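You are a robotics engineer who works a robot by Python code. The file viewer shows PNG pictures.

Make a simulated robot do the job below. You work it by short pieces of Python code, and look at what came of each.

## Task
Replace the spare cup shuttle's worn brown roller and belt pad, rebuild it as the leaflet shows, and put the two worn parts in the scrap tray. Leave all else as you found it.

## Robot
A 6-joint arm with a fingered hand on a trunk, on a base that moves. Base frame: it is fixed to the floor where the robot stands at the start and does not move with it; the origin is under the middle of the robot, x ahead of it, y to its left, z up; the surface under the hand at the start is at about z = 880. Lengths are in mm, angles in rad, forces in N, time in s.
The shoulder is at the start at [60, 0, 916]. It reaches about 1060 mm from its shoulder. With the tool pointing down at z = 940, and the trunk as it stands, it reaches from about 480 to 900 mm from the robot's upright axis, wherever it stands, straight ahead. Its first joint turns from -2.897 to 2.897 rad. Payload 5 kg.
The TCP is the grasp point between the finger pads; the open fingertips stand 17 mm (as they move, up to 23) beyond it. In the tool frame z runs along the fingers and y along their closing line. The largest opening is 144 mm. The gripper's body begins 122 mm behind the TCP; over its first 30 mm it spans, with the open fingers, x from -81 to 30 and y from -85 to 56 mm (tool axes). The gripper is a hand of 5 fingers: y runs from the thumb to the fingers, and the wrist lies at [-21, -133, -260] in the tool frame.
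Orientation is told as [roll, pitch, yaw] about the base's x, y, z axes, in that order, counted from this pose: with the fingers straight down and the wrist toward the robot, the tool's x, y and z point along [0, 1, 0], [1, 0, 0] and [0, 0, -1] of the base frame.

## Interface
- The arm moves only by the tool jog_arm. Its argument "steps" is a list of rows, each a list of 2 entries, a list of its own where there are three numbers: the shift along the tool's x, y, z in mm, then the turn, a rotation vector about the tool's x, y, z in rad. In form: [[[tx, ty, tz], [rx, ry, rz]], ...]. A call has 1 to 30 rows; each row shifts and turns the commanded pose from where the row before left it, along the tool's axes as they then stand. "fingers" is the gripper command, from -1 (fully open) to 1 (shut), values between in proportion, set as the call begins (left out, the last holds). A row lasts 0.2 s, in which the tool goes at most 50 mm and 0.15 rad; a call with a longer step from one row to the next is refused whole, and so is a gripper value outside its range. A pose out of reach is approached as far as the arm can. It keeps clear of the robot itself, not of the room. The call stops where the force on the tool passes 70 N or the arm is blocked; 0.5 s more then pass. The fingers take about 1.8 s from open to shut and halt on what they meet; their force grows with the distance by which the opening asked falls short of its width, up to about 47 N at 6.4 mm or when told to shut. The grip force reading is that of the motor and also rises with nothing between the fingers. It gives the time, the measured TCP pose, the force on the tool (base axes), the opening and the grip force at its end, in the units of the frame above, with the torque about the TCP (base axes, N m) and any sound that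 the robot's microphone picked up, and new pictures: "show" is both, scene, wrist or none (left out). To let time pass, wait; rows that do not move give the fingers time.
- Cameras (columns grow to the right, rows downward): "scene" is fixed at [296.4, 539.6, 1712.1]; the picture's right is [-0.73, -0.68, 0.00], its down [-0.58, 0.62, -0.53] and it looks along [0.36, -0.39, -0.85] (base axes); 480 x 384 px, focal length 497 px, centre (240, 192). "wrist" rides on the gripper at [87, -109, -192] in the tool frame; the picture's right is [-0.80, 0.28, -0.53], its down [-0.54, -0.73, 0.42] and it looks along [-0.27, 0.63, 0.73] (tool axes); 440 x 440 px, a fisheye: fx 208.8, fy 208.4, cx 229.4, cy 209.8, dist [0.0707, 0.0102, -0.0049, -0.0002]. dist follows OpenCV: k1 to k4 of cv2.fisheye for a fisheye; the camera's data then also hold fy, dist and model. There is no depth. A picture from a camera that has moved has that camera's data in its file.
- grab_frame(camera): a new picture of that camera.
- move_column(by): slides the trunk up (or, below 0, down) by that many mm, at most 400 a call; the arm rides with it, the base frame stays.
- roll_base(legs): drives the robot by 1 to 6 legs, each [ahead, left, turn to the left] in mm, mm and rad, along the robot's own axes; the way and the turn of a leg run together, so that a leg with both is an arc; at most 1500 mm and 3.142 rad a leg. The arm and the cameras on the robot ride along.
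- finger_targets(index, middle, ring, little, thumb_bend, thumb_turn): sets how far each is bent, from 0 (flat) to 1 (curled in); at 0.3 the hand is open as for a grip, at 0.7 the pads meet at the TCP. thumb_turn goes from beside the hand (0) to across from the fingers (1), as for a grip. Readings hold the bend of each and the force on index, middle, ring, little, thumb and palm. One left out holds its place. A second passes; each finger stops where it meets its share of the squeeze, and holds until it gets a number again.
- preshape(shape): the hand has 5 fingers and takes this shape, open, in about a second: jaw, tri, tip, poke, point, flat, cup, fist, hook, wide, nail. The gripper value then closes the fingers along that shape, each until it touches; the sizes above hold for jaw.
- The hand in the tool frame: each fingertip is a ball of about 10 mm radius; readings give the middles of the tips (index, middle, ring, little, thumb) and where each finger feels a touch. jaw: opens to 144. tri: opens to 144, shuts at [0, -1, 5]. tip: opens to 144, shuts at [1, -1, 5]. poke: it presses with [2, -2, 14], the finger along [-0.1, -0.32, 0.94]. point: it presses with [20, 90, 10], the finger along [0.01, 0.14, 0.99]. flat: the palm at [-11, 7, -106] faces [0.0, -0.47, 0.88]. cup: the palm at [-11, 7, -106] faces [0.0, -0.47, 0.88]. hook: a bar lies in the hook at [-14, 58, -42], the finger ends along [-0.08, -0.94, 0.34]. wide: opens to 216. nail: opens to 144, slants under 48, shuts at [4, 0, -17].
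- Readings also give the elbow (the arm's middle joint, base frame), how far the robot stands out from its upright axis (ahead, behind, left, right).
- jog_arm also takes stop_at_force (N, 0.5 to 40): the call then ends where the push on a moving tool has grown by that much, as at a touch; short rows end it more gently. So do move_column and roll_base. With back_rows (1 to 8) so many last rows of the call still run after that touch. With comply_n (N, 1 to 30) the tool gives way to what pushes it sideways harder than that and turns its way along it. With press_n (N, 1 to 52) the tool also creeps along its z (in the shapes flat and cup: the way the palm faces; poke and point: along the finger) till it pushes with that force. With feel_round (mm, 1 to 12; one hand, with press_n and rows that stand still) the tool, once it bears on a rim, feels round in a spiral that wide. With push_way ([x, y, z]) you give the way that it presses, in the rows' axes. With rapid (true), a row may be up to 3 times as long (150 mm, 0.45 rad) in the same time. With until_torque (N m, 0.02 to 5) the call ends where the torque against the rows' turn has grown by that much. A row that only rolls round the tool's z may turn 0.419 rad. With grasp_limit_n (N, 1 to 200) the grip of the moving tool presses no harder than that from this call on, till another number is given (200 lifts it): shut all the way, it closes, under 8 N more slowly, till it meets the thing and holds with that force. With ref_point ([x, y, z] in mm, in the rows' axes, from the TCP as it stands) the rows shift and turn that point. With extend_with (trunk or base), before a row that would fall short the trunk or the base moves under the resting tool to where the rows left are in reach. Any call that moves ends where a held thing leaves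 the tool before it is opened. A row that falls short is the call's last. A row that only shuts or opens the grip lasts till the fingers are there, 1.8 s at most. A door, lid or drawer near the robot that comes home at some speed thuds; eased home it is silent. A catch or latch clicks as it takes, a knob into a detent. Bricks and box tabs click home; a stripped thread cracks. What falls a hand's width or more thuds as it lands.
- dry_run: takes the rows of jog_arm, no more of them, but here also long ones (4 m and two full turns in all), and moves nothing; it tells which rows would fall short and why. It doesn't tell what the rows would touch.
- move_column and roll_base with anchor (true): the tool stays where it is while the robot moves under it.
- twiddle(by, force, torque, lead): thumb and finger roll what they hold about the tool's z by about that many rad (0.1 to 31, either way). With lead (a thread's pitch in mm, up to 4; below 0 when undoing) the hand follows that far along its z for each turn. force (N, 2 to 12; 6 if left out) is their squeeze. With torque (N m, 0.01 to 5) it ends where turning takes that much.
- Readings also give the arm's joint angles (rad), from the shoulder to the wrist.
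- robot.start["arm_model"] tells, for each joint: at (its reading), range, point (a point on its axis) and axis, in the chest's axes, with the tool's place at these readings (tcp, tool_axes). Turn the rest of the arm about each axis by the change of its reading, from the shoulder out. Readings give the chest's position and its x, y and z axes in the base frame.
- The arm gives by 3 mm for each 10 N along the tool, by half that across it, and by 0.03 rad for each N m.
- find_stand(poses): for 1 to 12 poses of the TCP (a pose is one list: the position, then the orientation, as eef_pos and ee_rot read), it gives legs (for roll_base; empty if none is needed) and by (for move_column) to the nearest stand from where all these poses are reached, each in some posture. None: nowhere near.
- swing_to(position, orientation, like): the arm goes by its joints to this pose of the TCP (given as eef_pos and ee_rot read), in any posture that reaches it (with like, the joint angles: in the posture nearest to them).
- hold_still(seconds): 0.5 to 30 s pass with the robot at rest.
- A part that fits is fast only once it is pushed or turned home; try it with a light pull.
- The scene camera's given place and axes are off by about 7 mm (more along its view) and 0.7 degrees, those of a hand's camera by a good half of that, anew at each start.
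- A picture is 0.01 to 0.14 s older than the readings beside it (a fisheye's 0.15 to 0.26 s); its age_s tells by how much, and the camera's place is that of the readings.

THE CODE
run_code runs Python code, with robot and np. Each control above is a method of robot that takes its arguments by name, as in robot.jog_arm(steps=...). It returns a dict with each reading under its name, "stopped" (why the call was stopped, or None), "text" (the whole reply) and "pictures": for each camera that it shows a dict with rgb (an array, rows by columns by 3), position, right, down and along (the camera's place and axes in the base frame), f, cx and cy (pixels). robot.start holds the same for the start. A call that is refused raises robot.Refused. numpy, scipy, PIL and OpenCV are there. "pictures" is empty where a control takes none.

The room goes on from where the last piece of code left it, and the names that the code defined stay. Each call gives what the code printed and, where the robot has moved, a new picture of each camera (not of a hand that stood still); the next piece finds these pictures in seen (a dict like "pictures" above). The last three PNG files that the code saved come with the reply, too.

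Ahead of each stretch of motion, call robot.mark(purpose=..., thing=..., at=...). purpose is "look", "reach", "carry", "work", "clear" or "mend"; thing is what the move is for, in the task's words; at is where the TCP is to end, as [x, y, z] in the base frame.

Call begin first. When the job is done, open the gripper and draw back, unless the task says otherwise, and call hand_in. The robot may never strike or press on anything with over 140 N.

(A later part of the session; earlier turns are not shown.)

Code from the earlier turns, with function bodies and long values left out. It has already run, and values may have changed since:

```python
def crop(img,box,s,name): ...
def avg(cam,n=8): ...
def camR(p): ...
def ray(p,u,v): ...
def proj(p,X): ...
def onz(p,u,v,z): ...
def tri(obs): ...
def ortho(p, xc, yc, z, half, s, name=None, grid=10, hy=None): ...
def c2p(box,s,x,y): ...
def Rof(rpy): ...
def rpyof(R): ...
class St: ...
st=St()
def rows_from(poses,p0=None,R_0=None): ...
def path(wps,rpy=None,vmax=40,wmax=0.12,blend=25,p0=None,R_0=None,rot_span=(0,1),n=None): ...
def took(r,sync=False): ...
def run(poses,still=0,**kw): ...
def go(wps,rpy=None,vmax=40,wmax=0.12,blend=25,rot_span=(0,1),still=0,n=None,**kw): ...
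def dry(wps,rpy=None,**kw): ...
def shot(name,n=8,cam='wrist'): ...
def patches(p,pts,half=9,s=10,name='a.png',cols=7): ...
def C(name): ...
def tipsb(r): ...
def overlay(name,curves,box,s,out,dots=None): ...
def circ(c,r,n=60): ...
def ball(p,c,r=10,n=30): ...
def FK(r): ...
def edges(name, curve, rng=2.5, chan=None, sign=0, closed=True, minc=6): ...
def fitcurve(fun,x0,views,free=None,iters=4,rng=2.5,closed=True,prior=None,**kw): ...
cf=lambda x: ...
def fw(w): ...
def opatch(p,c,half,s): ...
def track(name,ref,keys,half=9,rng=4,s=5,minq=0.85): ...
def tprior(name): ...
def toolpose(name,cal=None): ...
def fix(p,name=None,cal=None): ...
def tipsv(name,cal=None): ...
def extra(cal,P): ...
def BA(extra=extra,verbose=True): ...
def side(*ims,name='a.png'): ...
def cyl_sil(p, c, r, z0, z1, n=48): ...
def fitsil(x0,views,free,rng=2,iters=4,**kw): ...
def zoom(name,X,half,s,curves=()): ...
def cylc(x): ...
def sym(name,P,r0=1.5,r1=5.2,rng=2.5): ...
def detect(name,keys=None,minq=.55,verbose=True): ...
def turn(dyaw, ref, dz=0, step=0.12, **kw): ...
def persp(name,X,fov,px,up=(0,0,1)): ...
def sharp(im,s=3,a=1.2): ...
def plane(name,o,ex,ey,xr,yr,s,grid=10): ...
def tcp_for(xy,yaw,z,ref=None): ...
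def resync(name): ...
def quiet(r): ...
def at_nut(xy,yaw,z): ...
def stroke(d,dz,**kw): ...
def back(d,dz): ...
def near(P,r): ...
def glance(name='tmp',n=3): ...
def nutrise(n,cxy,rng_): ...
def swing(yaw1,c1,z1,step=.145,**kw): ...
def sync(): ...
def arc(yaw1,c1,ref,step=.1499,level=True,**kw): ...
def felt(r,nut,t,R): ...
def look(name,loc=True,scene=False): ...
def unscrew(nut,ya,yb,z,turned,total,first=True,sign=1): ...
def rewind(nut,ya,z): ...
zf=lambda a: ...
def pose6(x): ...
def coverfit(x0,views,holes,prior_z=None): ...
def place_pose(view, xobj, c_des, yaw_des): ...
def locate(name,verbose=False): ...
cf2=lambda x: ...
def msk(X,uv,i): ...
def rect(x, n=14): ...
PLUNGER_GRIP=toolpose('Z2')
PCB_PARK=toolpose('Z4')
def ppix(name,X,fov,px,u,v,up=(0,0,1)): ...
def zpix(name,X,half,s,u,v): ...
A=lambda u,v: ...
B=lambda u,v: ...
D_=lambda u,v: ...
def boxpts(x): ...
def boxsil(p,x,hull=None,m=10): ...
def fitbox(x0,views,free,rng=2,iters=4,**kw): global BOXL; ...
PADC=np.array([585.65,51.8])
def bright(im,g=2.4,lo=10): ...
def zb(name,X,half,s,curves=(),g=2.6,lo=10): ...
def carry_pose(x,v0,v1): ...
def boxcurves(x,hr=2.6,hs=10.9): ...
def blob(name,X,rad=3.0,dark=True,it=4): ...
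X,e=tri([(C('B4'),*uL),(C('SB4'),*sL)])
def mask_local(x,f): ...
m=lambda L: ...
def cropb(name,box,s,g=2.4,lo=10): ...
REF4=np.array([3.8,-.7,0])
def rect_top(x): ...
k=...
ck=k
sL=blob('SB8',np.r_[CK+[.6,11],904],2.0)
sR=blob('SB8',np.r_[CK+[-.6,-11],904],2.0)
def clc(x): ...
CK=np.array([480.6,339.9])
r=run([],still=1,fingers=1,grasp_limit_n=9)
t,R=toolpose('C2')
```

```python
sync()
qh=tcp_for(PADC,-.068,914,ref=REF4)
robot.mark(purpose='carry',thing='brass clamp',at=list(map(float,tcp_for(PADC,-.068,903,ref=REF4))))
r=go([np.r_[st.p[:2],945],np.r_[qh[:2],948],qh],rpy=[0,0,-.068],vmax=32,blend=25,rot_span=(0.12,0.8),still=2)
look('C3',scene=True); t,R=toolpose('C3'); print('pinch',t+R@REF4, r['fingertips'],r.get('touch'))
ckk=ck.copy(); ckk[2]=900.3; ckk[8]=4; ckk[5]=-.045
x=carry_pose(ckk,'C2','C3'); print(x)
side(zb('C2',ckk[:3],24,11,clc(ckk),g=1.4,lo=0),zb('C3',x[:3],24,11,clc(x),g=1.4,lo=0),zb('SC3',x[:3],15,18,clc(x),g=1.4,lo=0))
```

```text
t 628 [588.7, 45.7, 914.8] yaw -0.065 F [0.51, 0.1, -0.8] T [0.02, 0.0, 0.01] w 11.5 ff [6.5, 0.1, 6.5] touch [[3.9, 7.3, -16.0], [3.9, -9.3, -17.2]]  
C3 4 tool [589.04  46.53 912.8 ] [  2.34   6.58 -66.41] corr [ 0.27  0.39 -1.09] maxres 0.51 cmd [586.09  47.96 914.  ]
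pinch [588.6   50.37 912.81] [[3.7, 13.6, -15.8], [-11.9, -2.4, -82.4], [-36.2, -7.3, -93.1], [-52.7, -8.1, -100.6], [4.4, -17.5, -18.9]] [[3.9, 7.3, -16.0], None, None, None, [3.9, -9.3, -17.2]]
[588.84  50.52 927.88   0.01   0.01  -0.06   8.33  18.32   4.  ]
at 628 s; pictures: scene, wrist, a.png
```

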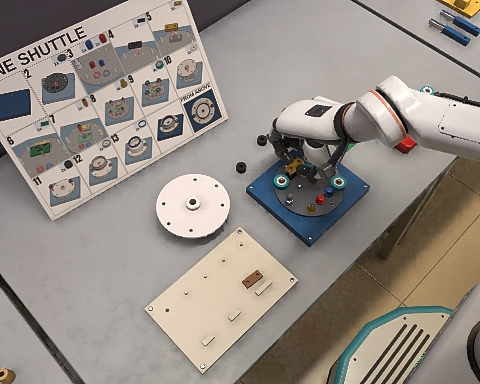

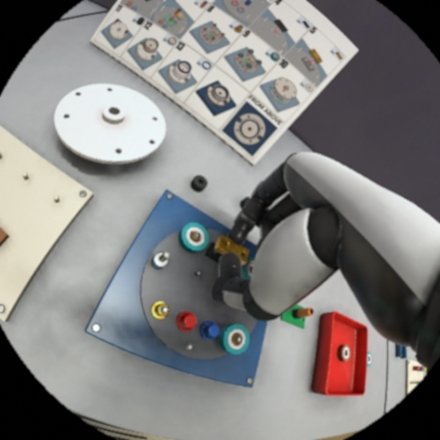

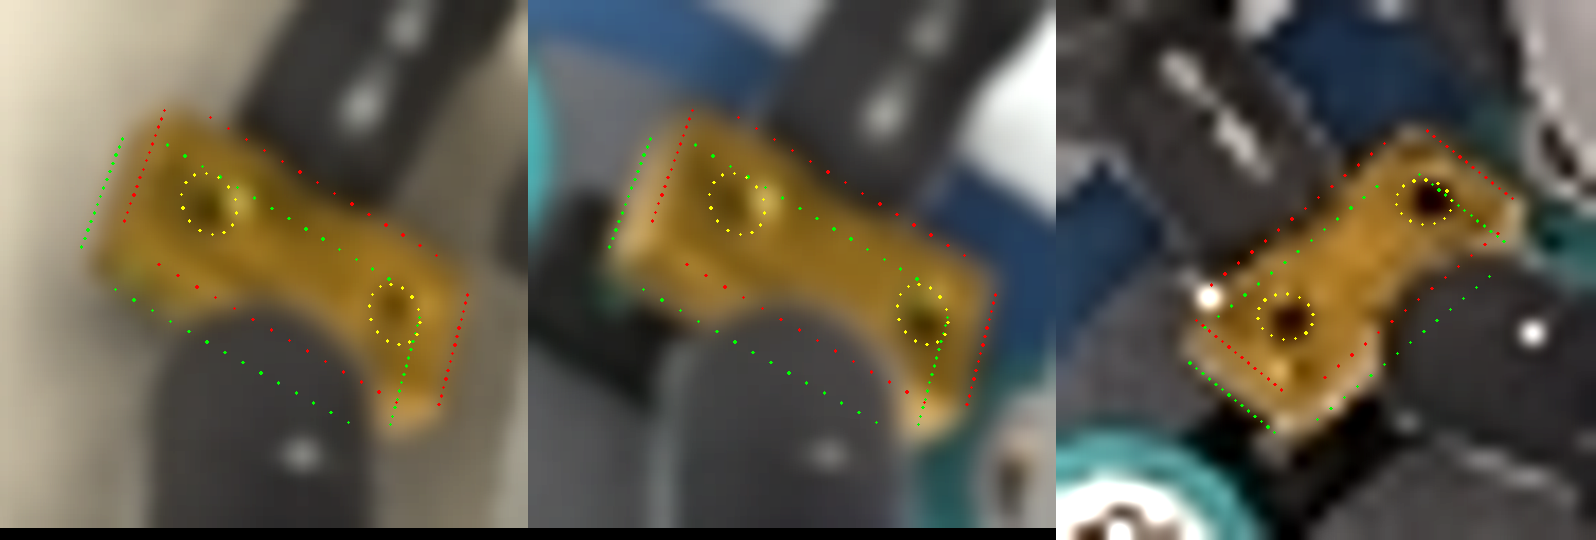

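```python
t,R=sync()
x=carry_pose(ckk,'C2','tmp'); x[:2]+=[-.2,-.3]; refC=R.T@(x[:3]-t); print(refC)
Rn=Rof([0,0,-.072]); tgt=np.r_[PADC,925.0]
r=go([tgt-Rn@refC],rpy=[0,0,-.072],n=2,still=2)
look('C4',scene=True); t,R=toolpose('C4'); print('clamp',t+R@refC, r['fingertips'],r.get('touch'))
x=np.r_[PADC,(t+R@refC)[2],0,0,-.068,8.2,18.2,4]
c,Rr=pose6(x)
for s in (1,-1):
    h=c+Rr@[0,11*s,4]; print(h,onz(C('SC4'),*blob('SC4',h,2.0),h[2]))
side(zb('C4',x[:3],24,11,clc(x),g=1.4,lo=0),zb('SC4',x[:3],15,18,clc(x),g=1.4,lo=0))
```

```text
[  3.69  -0.74 -15.06]
t 629 [584.8, 48.2, 911.3] yaw -0.075 F [-0.44, -0.12, -0.38] T [0.0, -0.01, 0.0] w 11.5 ff [6.5, 0.1, 6.4] touch [[4.6, 7.0, -16.2], [4.3, -9.2, -18.2]]  
C4 4 tool [585.29  48.78 911.2 ] [  0.02  -7.07 -74.93] corr [-0.28  0.69 -0.15] maxres 0.37 cmd [586.13  48.06 909.94]
clamp [584.71  52.52 926.25] [[3.7, 13.6, -15.8], [-11.9, -2.4, -82.4], [-36.2, -7.3, -93.1], [-52.7, -8.1, -100.6], [4.4, -17.5, -18.9]] [[4.6, 7.0, -16.2], None, None, None, [4.3, -9.2, -18.2]]
[586.4   62.77 930.25] [584.72  63.63 930.25]
[584.9   40.83 930.25] [583.17  41.4  930.25]
at 629 s; pictures: scene, wrist, a.png
```

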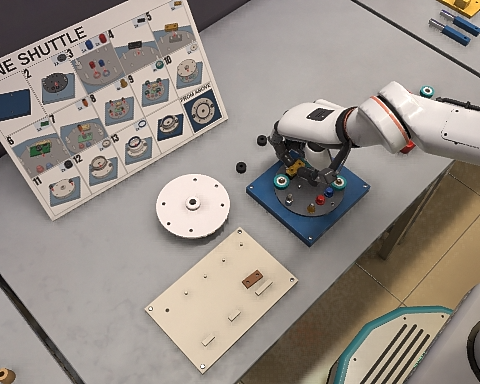

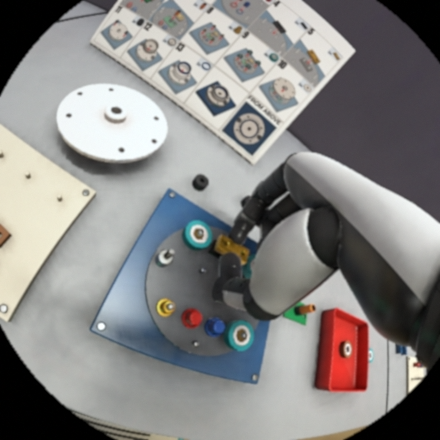

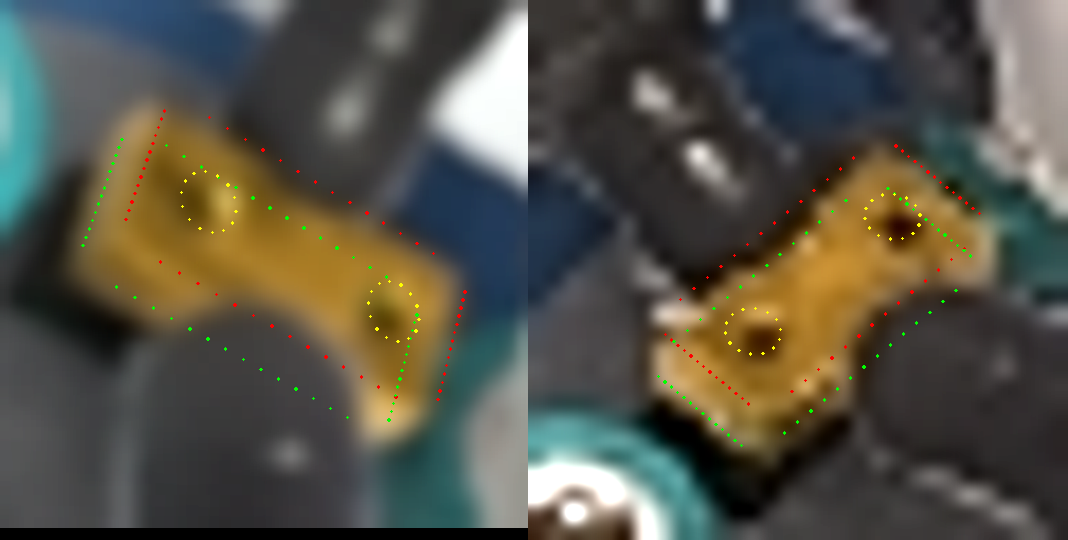

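```python
t,R=sync()
Rn=Rof([0,0,-.071]); a=t+[0.9,-0.55,-1.0]
r=run([(a,Rn)]+[(a+[0,0,-1.5*i],Rn) for i in (1,2,3,4)],still=2,stop_at_force=4)
look('C5',scene=True); t,R=toolpose('C5'); print('clamp',t+R@refC, r['fingertips'],r.get('touch'))
x=np.r_[PADC,(t+R@refC)[2],0,0,-.068,8.2,18.2,4]
side(zb('C5',x[:3],24,11,clc(x),g=1.4,lo=0),zb('SC5',x[:3],15,18,clc(x),g=1.4,lo=0))
```

```text
t 631 [586.0, 48.0, 908.4] yaw -0.07 F [0.4, -0.2, 0.6] T [-0.01, 0.04, 0.02] w 11.6 ff [7.2, 0.0, 7.0] touch [[4.7, 5.8, -16.5], [3.9, -9.1, -18.6]]  stopped in row 6: the force on the tool changed by as much as was asked; the commanded pose now lies on the row's line, as far along as the tool got
C5 4 tool [585.77  48.   907.6 ] [ -0.1    3.16 -70.22] corr [ 0.22  0.13 -0.65] maxres 0.33 cmd [586.   48.  908.4]
clamp [585.34  51.73 922.67] [[3.7, 13.6, -15.8], [-11.9, -2.4, -82.4], [-36.2, -7.3, -93.1], [-52.7, -8.1, -100.6], [2.5, -17.9, -19.2]] [[4.7, 5.8, -16.5], None, None, None, [3.9, -9.1, -18.6]]
at 631 s; pictures: scene, wrist, a.png
```

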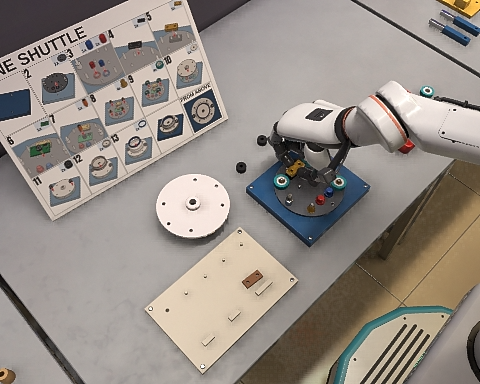

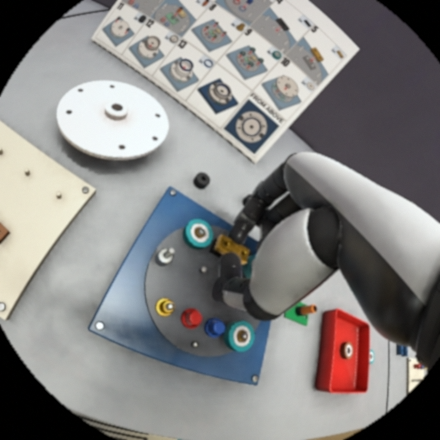

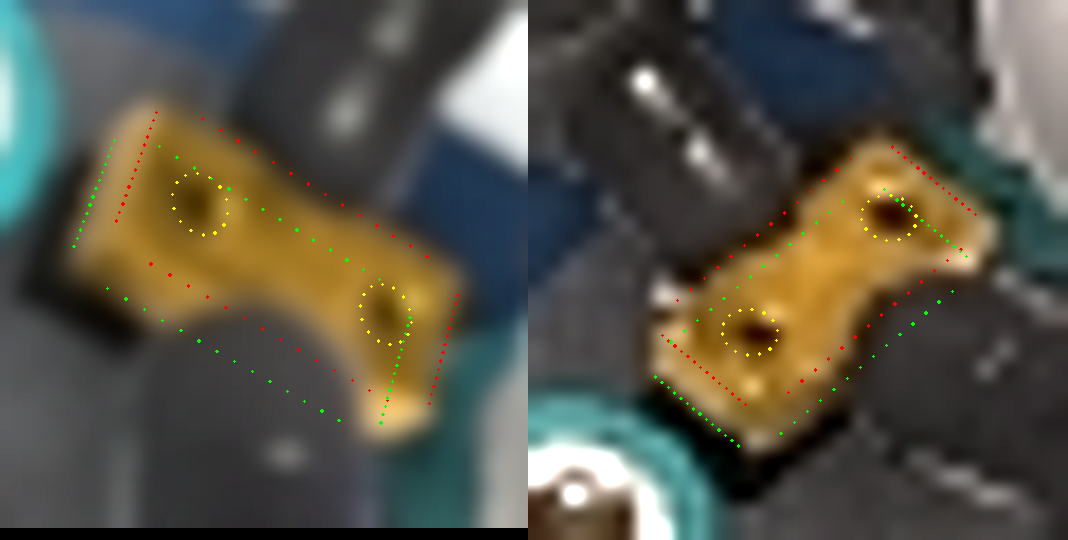

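```python
t,R=sync()
c=t+R@refC; Rn=Rof([0,-.025,-.070]); a=c+[0.3,0,0]-Rn@refC
r=run([(a+[0,0,-1.2*i],Rn) for i in (1,2,3,4)],still=2,stop_at_force=6)
look('C6',scene=True); t,R=toolpose('C6'); print('clamp',t+R@refC, r['fingertips'],r.get('touch'))
x=np.r_[PADC,(t+R@refC)[2],0,0,-.068,8.2,18.2,4]
side(zb('C6',x[:3],24,11,clc(x),g=1.4,lo=0),zb('SC6',x[:3],15,18,clc(x),g=1.4,lo=0))
```

```text
t 632 [587.7, 47.8, 903.7] yaw -0.07 F [-0.15, -0.59, -0.52] T [0.01, -0.03, 0.03] w 11.1 ff [7.2, 0.1, 6.9] touch [[3.9, 7.1, -16.4], [4.1, -9.6, -18.3]]  
C6 4 tool [587.46  47.9  903.25] [ -1.   -28.58 -69.98] corr [-0.11  0.05 -0.16] maxres 0.71 cmd [586.49  47.98 902.82]
clamp [586.55  51.68 918.29] [[4.2, 14.7, -16.4], [-11.9, -2.4, -82.4], [-36.2, -7.3, -93.1], [-52.7, -8.1, -100.6], [4.0, -17.6, -18.1]] [[3.9, 7.1, -16.4], None, None, None, [4.1, -9.6, -18.3]]
at 632 s; pictures: scene, wrist, a.png
```

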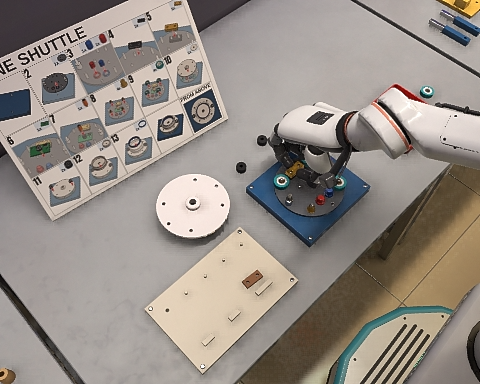

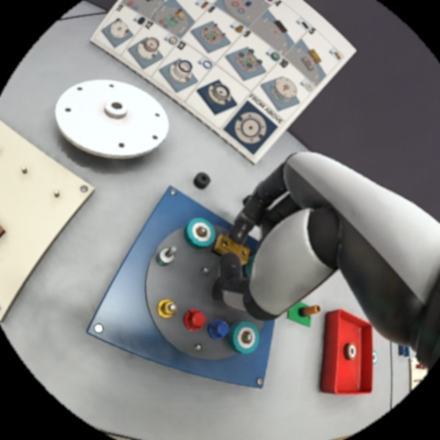

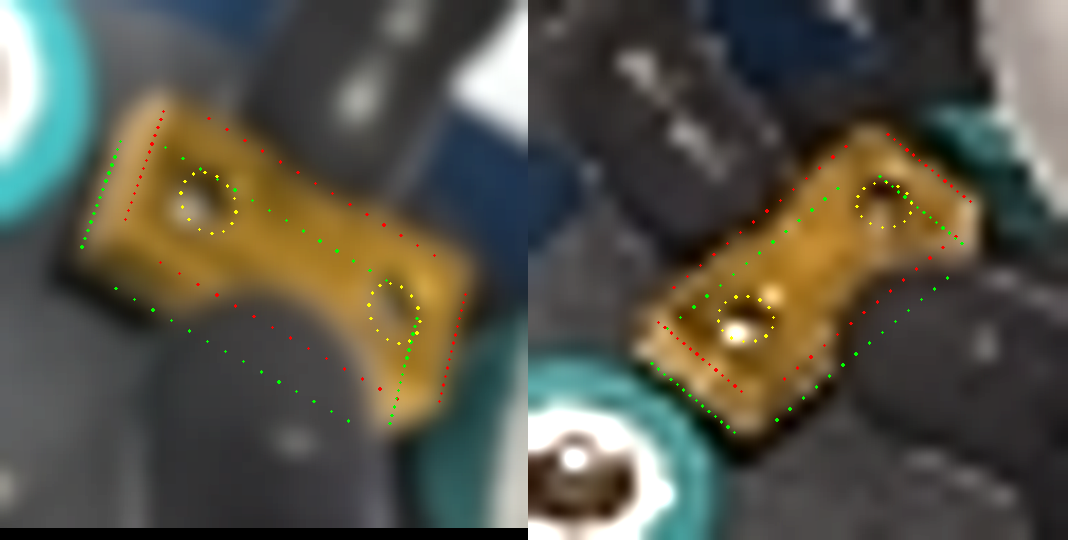

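```python
t,R=sync()
r=run([(t+[-.25*i,0,-1.0*i],R) for i in (1,2,3)],still=2,stop_at_force=5)
look('C7',scene=True); t,R=toolpose('C7'); print('clamp',t+R@refC, r['fingertips'],r.get('touch'))
x=np.r_[PADC,916.07,0,0,-.068,8.2,18.2,4]
side(zb('C7',x[:3],24,11,clc(x),g=1.4,lo=0),zb('SC7',x[:3],15,18,clc(x),g=1.4,lo=0),zb('SZ4',x[:3],15,18,clc(x),g=1.4,lo=0))
```

```text
t 633 [587.3, 47.8, 903.6] yaw -0.07 F [2.09, -1.57, 4.02] T [0.02, 0.01, -0.03] w 11.1 ff [8.3, 0.1, 6.5] touch [[4.2, 7.4, -14.8], [3.8, -8.9, -17.6]]  stopped in row 5: the force on the tool changed by as much as was asked; the commanded pose now lies on the row's line, as far along as the tool got
C7 4 tool [587.16  48.06 902.58] [ -0.93 -28.68 -69.75] corr [-0.01  0.22 -0.69] maxres 0.44 cmd [587.3  47.8 903.6]
clamp [586.25  51.84 917.62] [[4.2, 14.7, -16.4], [-11.9, -2.4, -82.4], [-36.2, -7.3, -93.1], [-52.7, -8.1, -100.6], [4.0, -17.6, -18.1]] [[4.2, 7.4, -14.8], None, None, None, [3.8, -8.9, -17.6]]
at 633 s; pictures: scene, wrist, a.png
```

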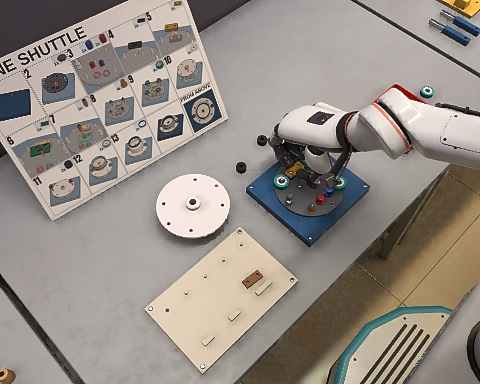

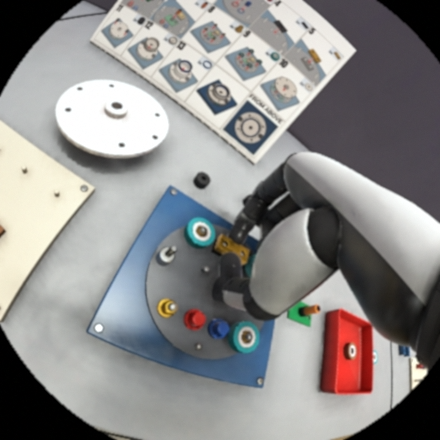

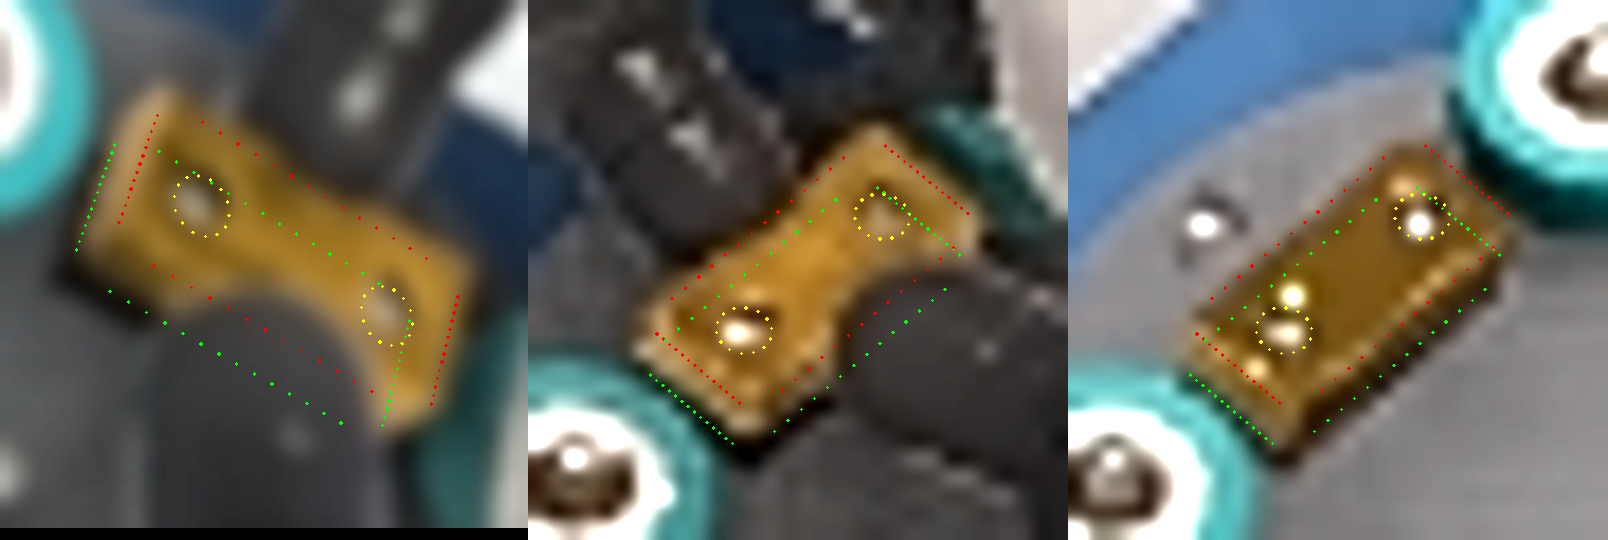

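```python
sync()
robot.mark(purpose='clear',thing='brass clamp',at=[586,48,925])
r=run([(st.p+[-.4,0,.6],st.R),(st.p+[-.6,0,1.2],st.R)],still=1,fingers=fw(22))
r=go([st.p+[0,0,17]],rpy=[0,0,-.065],n=3,still=2)
look('C8',scene=True)
print(toolpose('Z5')[0],toolpose('Z6')[0])
x=np.r_[PADC,916.07,0,0,-.068,8.2,18.2,4]
side(zb('C8',x[:3],24,11,clc(x),g=1.4,lo=0),zb('Z5',x[:3],24,11,clc(x),g=1.4,lo=0),zb('SC8',x[:3],15,18,clc(x),g=1.4,lo=0))
```

```text
t 635 [587.5, 48.3, 904.1] yaw -0.07 F [-0.3, 0.0, -0.2] T [0.01, -0.03, 0.0] w 23.0 ff [0.0, 0.0, 0.0] touch []  
t 636 [586.0, 46.8, 920.1] yaw -0.061 F [0.22, -0.18, 0.12] T [0.03, -0.01, 0.03] w 22.4 ff [0.0, 0.0, 0.0] touch []  
C8 4 tool [586.41  47.67 920.09] [ -2.07  -4.86 -61.64] corr [-0.3   0.46 -0.43] maxres 0.33 cmd [586.56  48.06 920.79]
[587.95  48.28 918.67] [584.54  48.02 903.86]
at 636 s; pictures: scene, wrist, a.png
```

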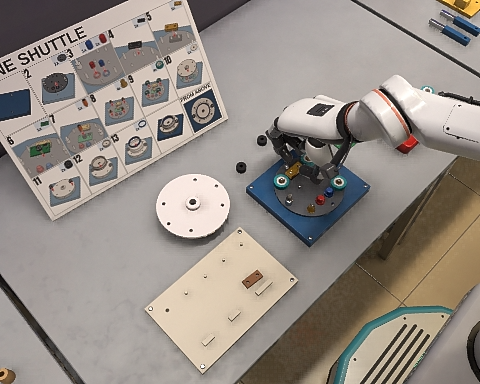

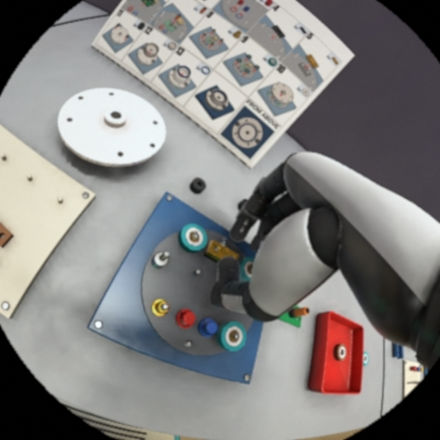

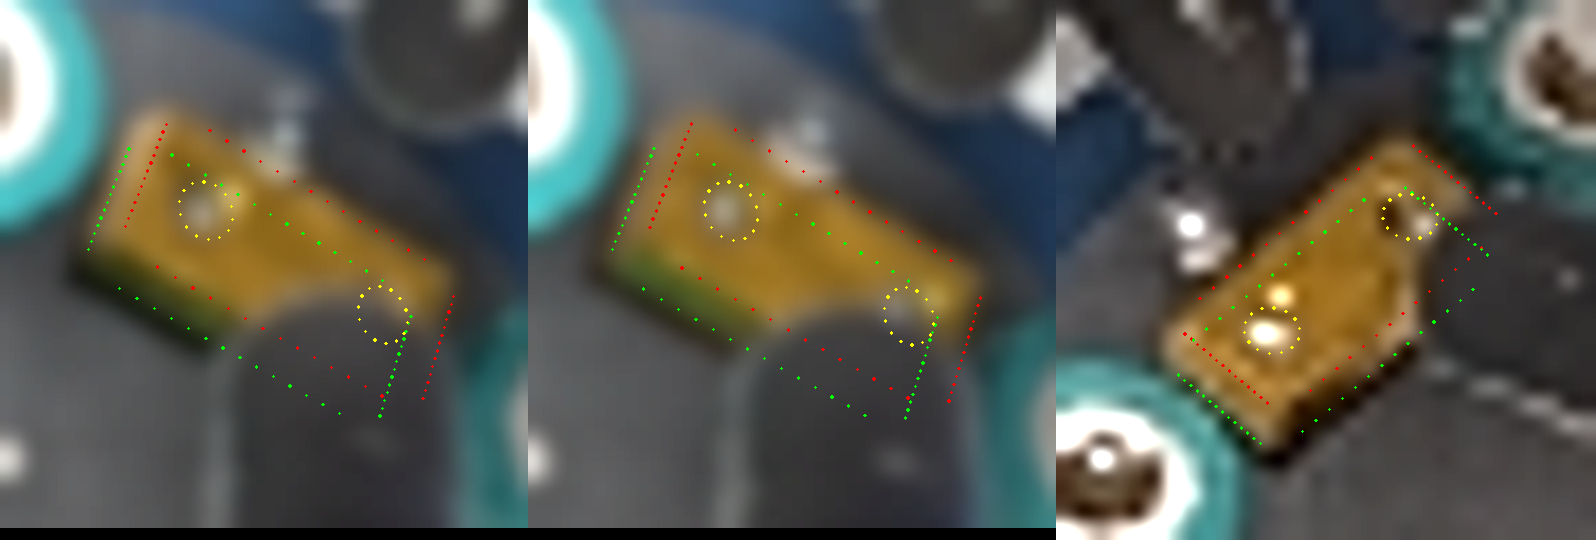

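```python
wp=fitbox([500.5,269.5,892.2,0,0,-.17,7.8,17.8,2.5],['B1','B2','B3','SB4','SC3','SC8'],[0,1,2,5,6,7,8],rng=2)
side(*[zoom(v,wp[:3],26,7,[boxsil(C(v),wp)[0]]) for v in ['B1','B3','SC3','SC8']])
sync()
for yw in (wp[5]-np.pi/2,wp[5]+np.pi/2):
    q=at_nut(wp[:2],yw,897)
    ps=path([np.r_[st.p[:2],955],np.r_[q[:2],945],q],rpy=[0,0,yw],vmax=36,blend=25,rot_span=(.15,.85))
    d=robot.dry_run(steps=rows_from(ps)); print(yw,len(ps),d['text'][:400])
print(st.r['joint angles'])
```

```text
box [500.79 269.92 892.39] [ 0.    0.   -0.14] [ 7.92 17.99  2.56] [72, 72, 72, 72, 72, 72] mad 0.10
-1.7147966675011903 22 every row is in reach
fingertips at the last pose, as now bent (base frame): [[498.0, 249.0, 914.0], [486.0, 277.0, 965.0], [464.0, 285.0, 976.0], [448.0, 290.0, 986.0], [504.0, 292.0, 916.0]]
1.4267959860886028 20 every row is in reach
fingertips at the last pose, as now bent (base frame): [[504.0, 292.0, 915.0], [516.0, 263.0, 966.0], [538.0, 255.0, 977.0], [555.0, 250.0, 986.0], [499.0, 249.0, 917.0]]
[-0.087, -0.138, 0.0, 2.026, -0.342, 0.714, 0.063]
at 636 s; pictures: scene, wrist, a.png
```

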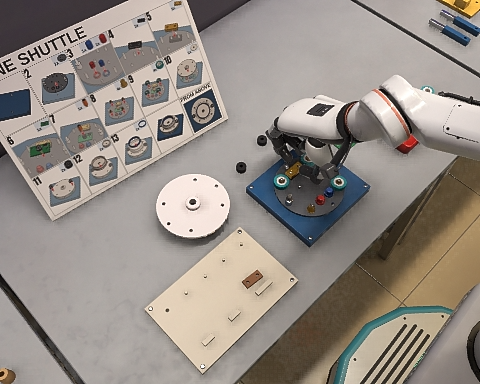

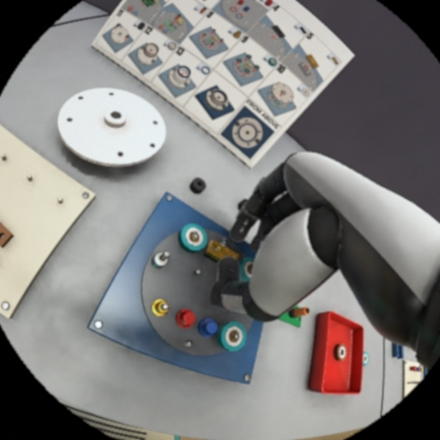

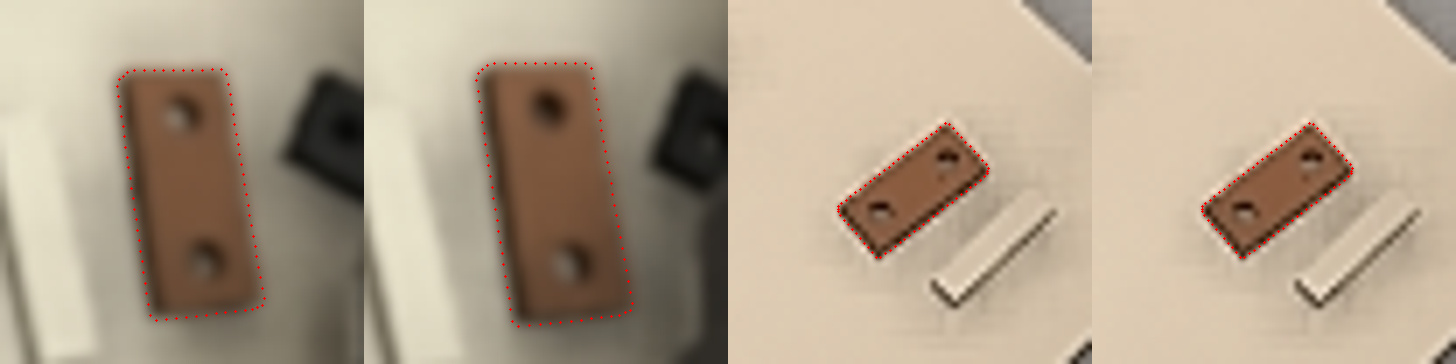

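```python
YW=wp[5]-np.pi/2; REFW=np.array([3.3,-.8,0])
q=tcp_for(wp[:2],YW,894,ref=REFW)
robot.mark(purpose='reach',thing='worn belt pad',at=list(map(float,tcp_for(wp[:2],YW,883.5,ref=REFW))))
r=go([np.r_[st.p[:2],955],np.r_[q[:2],945],q],rpy=[0,0,YW],vmax=36,wmax=.145,blend=25,rot_span=(.1,.88),still=2,fingers=fw(41))
look('D1',scene=True); t,R=toolpose('D1'); print('pinch',t+R@REFW, r['fingertips'],r.get('touch'))
side(zoom('D1',wp[:3],50,7,[boxsil(C('D1'),wp)[0]]))
```

```text
t 641 [498.4, 270.9, 894.3] yaw -1.717 F [0.12, -0.22, -0.16] T [0.0, -0.02, -0.04] w 37.1 ff [0.1, 0.0, 0.0] touch []  
D1 6 tool [498.27 270.2  894.95] [   -6.94     5.22 -1717.43] corr [-0.23 -0.48 -0.06] maxres 0.68 cmd [497.41 269.6  894.  ]
pinch [501.65 270.51 894.93] [[3.2, 30.6, -16.2], [-11.6, -4.8, -66.0], [-34.5, -9.7, -78.1], [-52.2, -11.8, -87.9], [2.9, -31.9, -17.7]] None
at 641 s; pictures: scene, wrist, a.png
```

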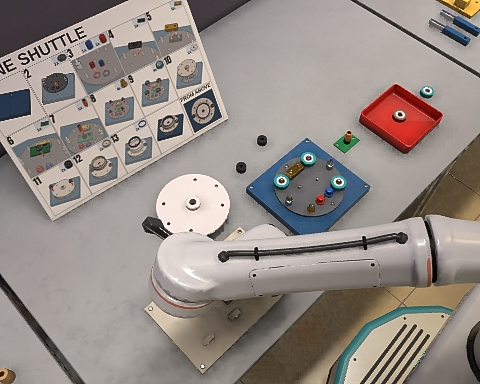

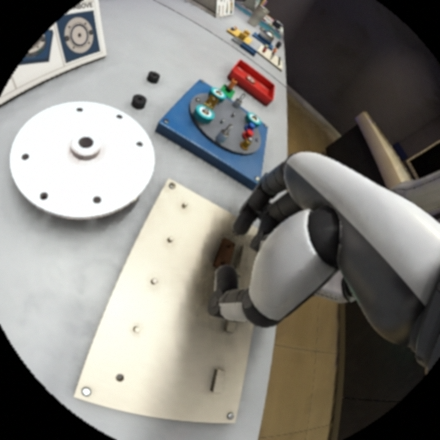

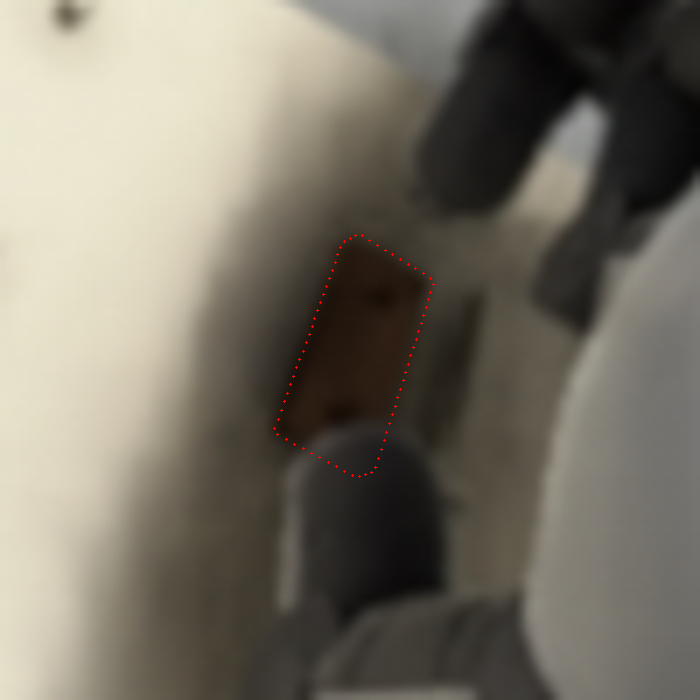

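```python
sync()
r=go([tcp_for(wp[:2],YW,885.3,ref=REFW)],rpy=[0,0,YW],n=3)
r=run([],still=3,press_n=3)
t,R=sync(); print('pinch',t+R@REFW)
r=run([],still=3,fingers=1,grasp_limit_n=6,press_n=3)
look('D2'); t,R=toolpose('D2'); print('pinch',t+R@REFW, r['fingertips'],r.get('touch'))
side(zb('D2',wp[:3],50,7,[boxsil(C('D2'),wp)[0]],g=1.6,lo=0))
```

```text
t 642 [497.5, 269.4, 887.4] yaw -1.717 F [0.1, -0.3, 0.4] T [0.0, -0.02, 0.03] w 37.1 ff [0.0, 0.0, 0.1] touch []  
t 642 [497.2, 269.6, 884.1] yaw -1.717 F [-0.09, 0.06, 0.01] T [-0.03, -0.03, 0.0] w 37.0 ff [1.2, 0.0, 0.0] touch [[7.9, 25.6, -4.1]]  
pinch [500.27 269.93 883.91]
t 644 [497.4, 269.9, 883.7] yaw -1.717 F [-0.42, 0.27, 2.2] T [-0.06, -0.01, -0.03] w 30.5 ff [5.8, 0.1, 4.1] touch [[1.9, 17.1, -9.8], [1.2, -17.9, -10.4]]  
D2 5 tool [497.02 269.83 883.09] [    0.36    -1.41 -1717.25] corr [-0.28 -0.16 -0.39] maxres 0.48 cmd [497.4 269.9 883.7]
pinch [500.4  270.14 883.09] [[3.5, 25.1, -15.7], [-11.7, -4.9, -78.1], [-35.1, -8.7, -87.5], [-51.9, -9.5, -96.0], [3.5, -27.2, -18.2]] [[1.9, 17.1, -9.8], None, None, None, [1.2, -17.9, -10.4]]
at 644 s; pictures: scene, wrist, a.png
```

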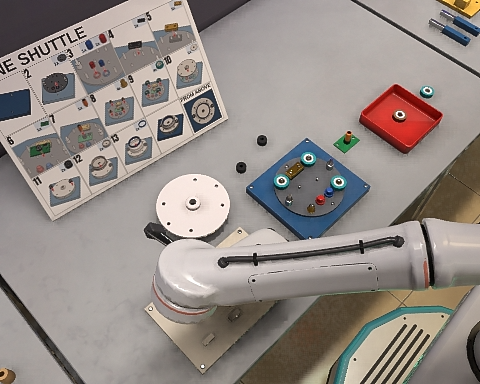

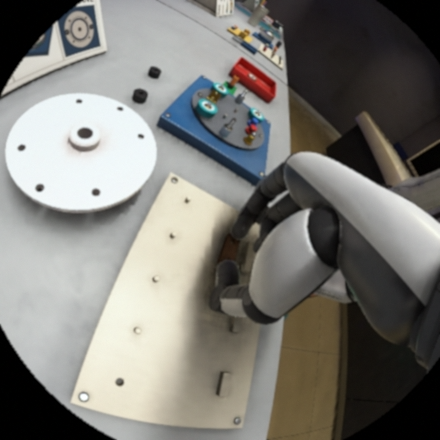

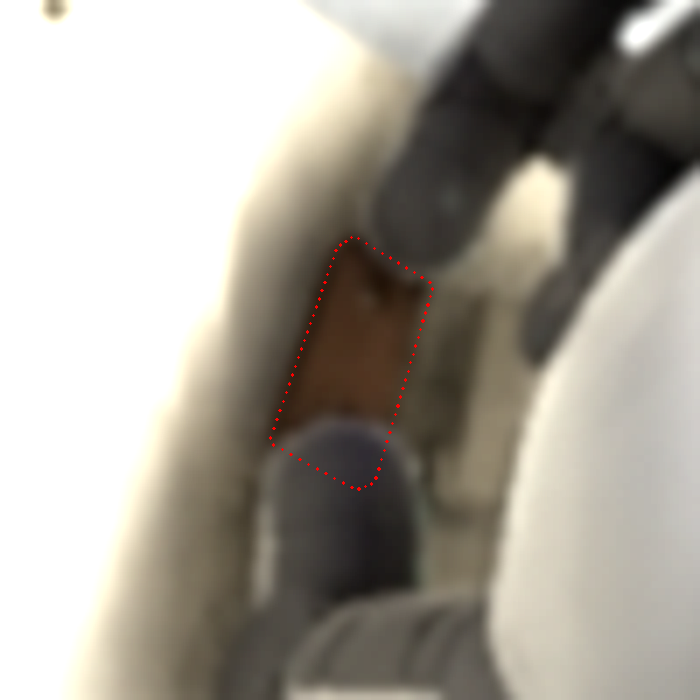

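```python
sync()
dg=np.array([.675,-.738]); lt=np.array([.738,.675]); PT_=np.array([513,-228])-27*dg+10*lt; YT=-.83
q=tcp_for(PT_,YT,899,ref=REFW); print(q)
robot.mark(purpose='carry',thing='worn belt pad',at=list(map(float,tcp_for(PT_,YT,890,ref=REFW))))
ps=[(st.p+[0,0,8*i],st.R) for i in (1,2,3)]
ps+=path([np.r_[st.p[:2],966],np.r_[q[:2],966],q],rpy=[0,0,YT],vmax=40,blend=40,rot_span=(.1,.8),p0=ps[-1][0])
print(len(ps),robot.dry_run(steps=rows_from(ps))['text'][:200])
r=run(ps,still=1)
look('D3',scene=True); t,R=toolpose('D3'); print('pinch',t+R@REFW, r['fingertips'],r.get('touch'))
side(zb('D3',t+R@REFW,110,4,g=1.2,lo=0),zb('SD3',np.r_[513,-228,895],50,8,g=1.1,lo=0))
```

```text
[ 500.26 -204.14  899.  ]
19 every row is in reach
fingertips at the last pose, as now bent (base frame): [[520.0, -221.0, 913.0], [488.0, -209.0, 975.0], [468.0, -221.0, 985.0], [455.0, -232.0, 993.0], [484.0, -182.0, 915.0]]
t 649 [499.5, -204.3, 897.5] yaw -0.828 F [-0.4, 0.0, 0.6] T [0.0, -0.05, 0.02] w 27.6 ff [4.9, 0.0, 5.1] touch [[-3.3, 17.4, -7.1], [-3.3, -18.1, -6.8]]  
D3 2 tool [ 499.09 -204.01  898.22] [   3.48   -4.38 -828.04] corr [ 0.13 -0.17 -0.24] maxres 0.47 cmd [ 500.26 -204.14  899.  ]
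pinch [ 500.98 -201.18  898.23] [[3.0, 24.2, -14.9], [-12.0, -3.2, -82.6], [-36.1, -7.6, -93.1], [-53.1, -7.9, -99.5], [3.8, -26.1, -18.3]] [[-3.3, 17.4, -7.1], None, None, None, [-3.3, -18.1, -6.8]]
at 649 s; pictures: scene, wrist, a.png
```

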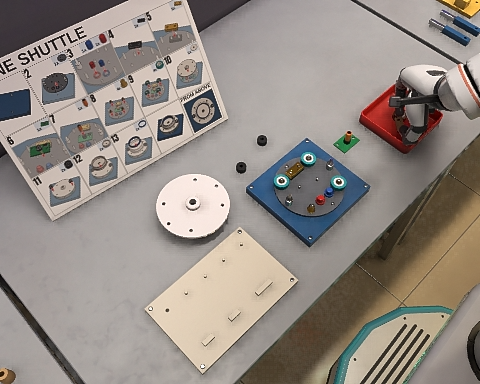

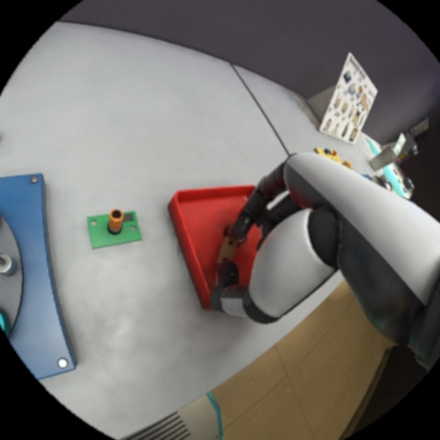

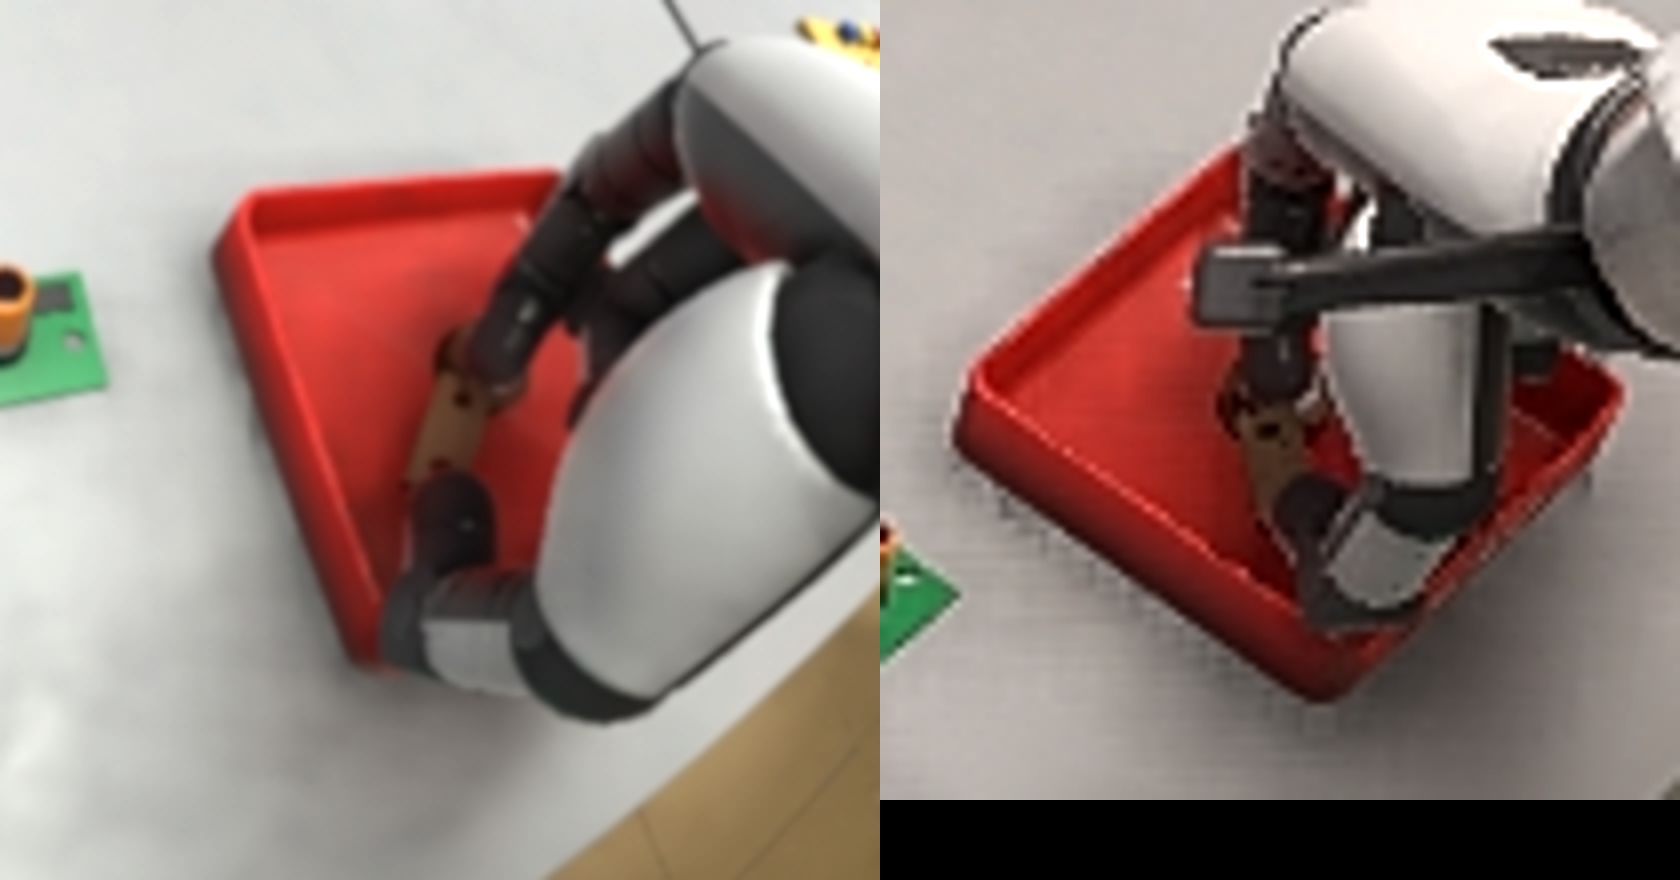

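```python
print(PCB_PARK[0],rpyof(PCB_PARK[1]),PLUNGER_GRIP[0],rpyof(PLUNGER_GRIP[1]))
a=ortho(C('D3'),563.7,-100.5,882,40,9,grid=10); b=ortho(C('SD3'),563.7,-100.5,882,40,9,grid=10)
side(a,b)
side(sharp(persp('D3',[563.7,-100.5,893],.36,700),5,.8),sharp(persp('Z3',[546.5,53.6,935],.4,700),5,.8),name='b.png')
side(ortho(C('Z1'),546.5,53.6,911,40,9,grid=10),ortho(C('SY5'),546.5,53.6,911,40,9,grid=10),name='c.png')
```

```text
[ 564.15 -104.42  892.2 ] [ 0.   -0.   -0.06] [546.71  49.72 918.71] [ 0.    0.   -0.05]
at 649 s; pictures: a.png, b.png, c.png
```

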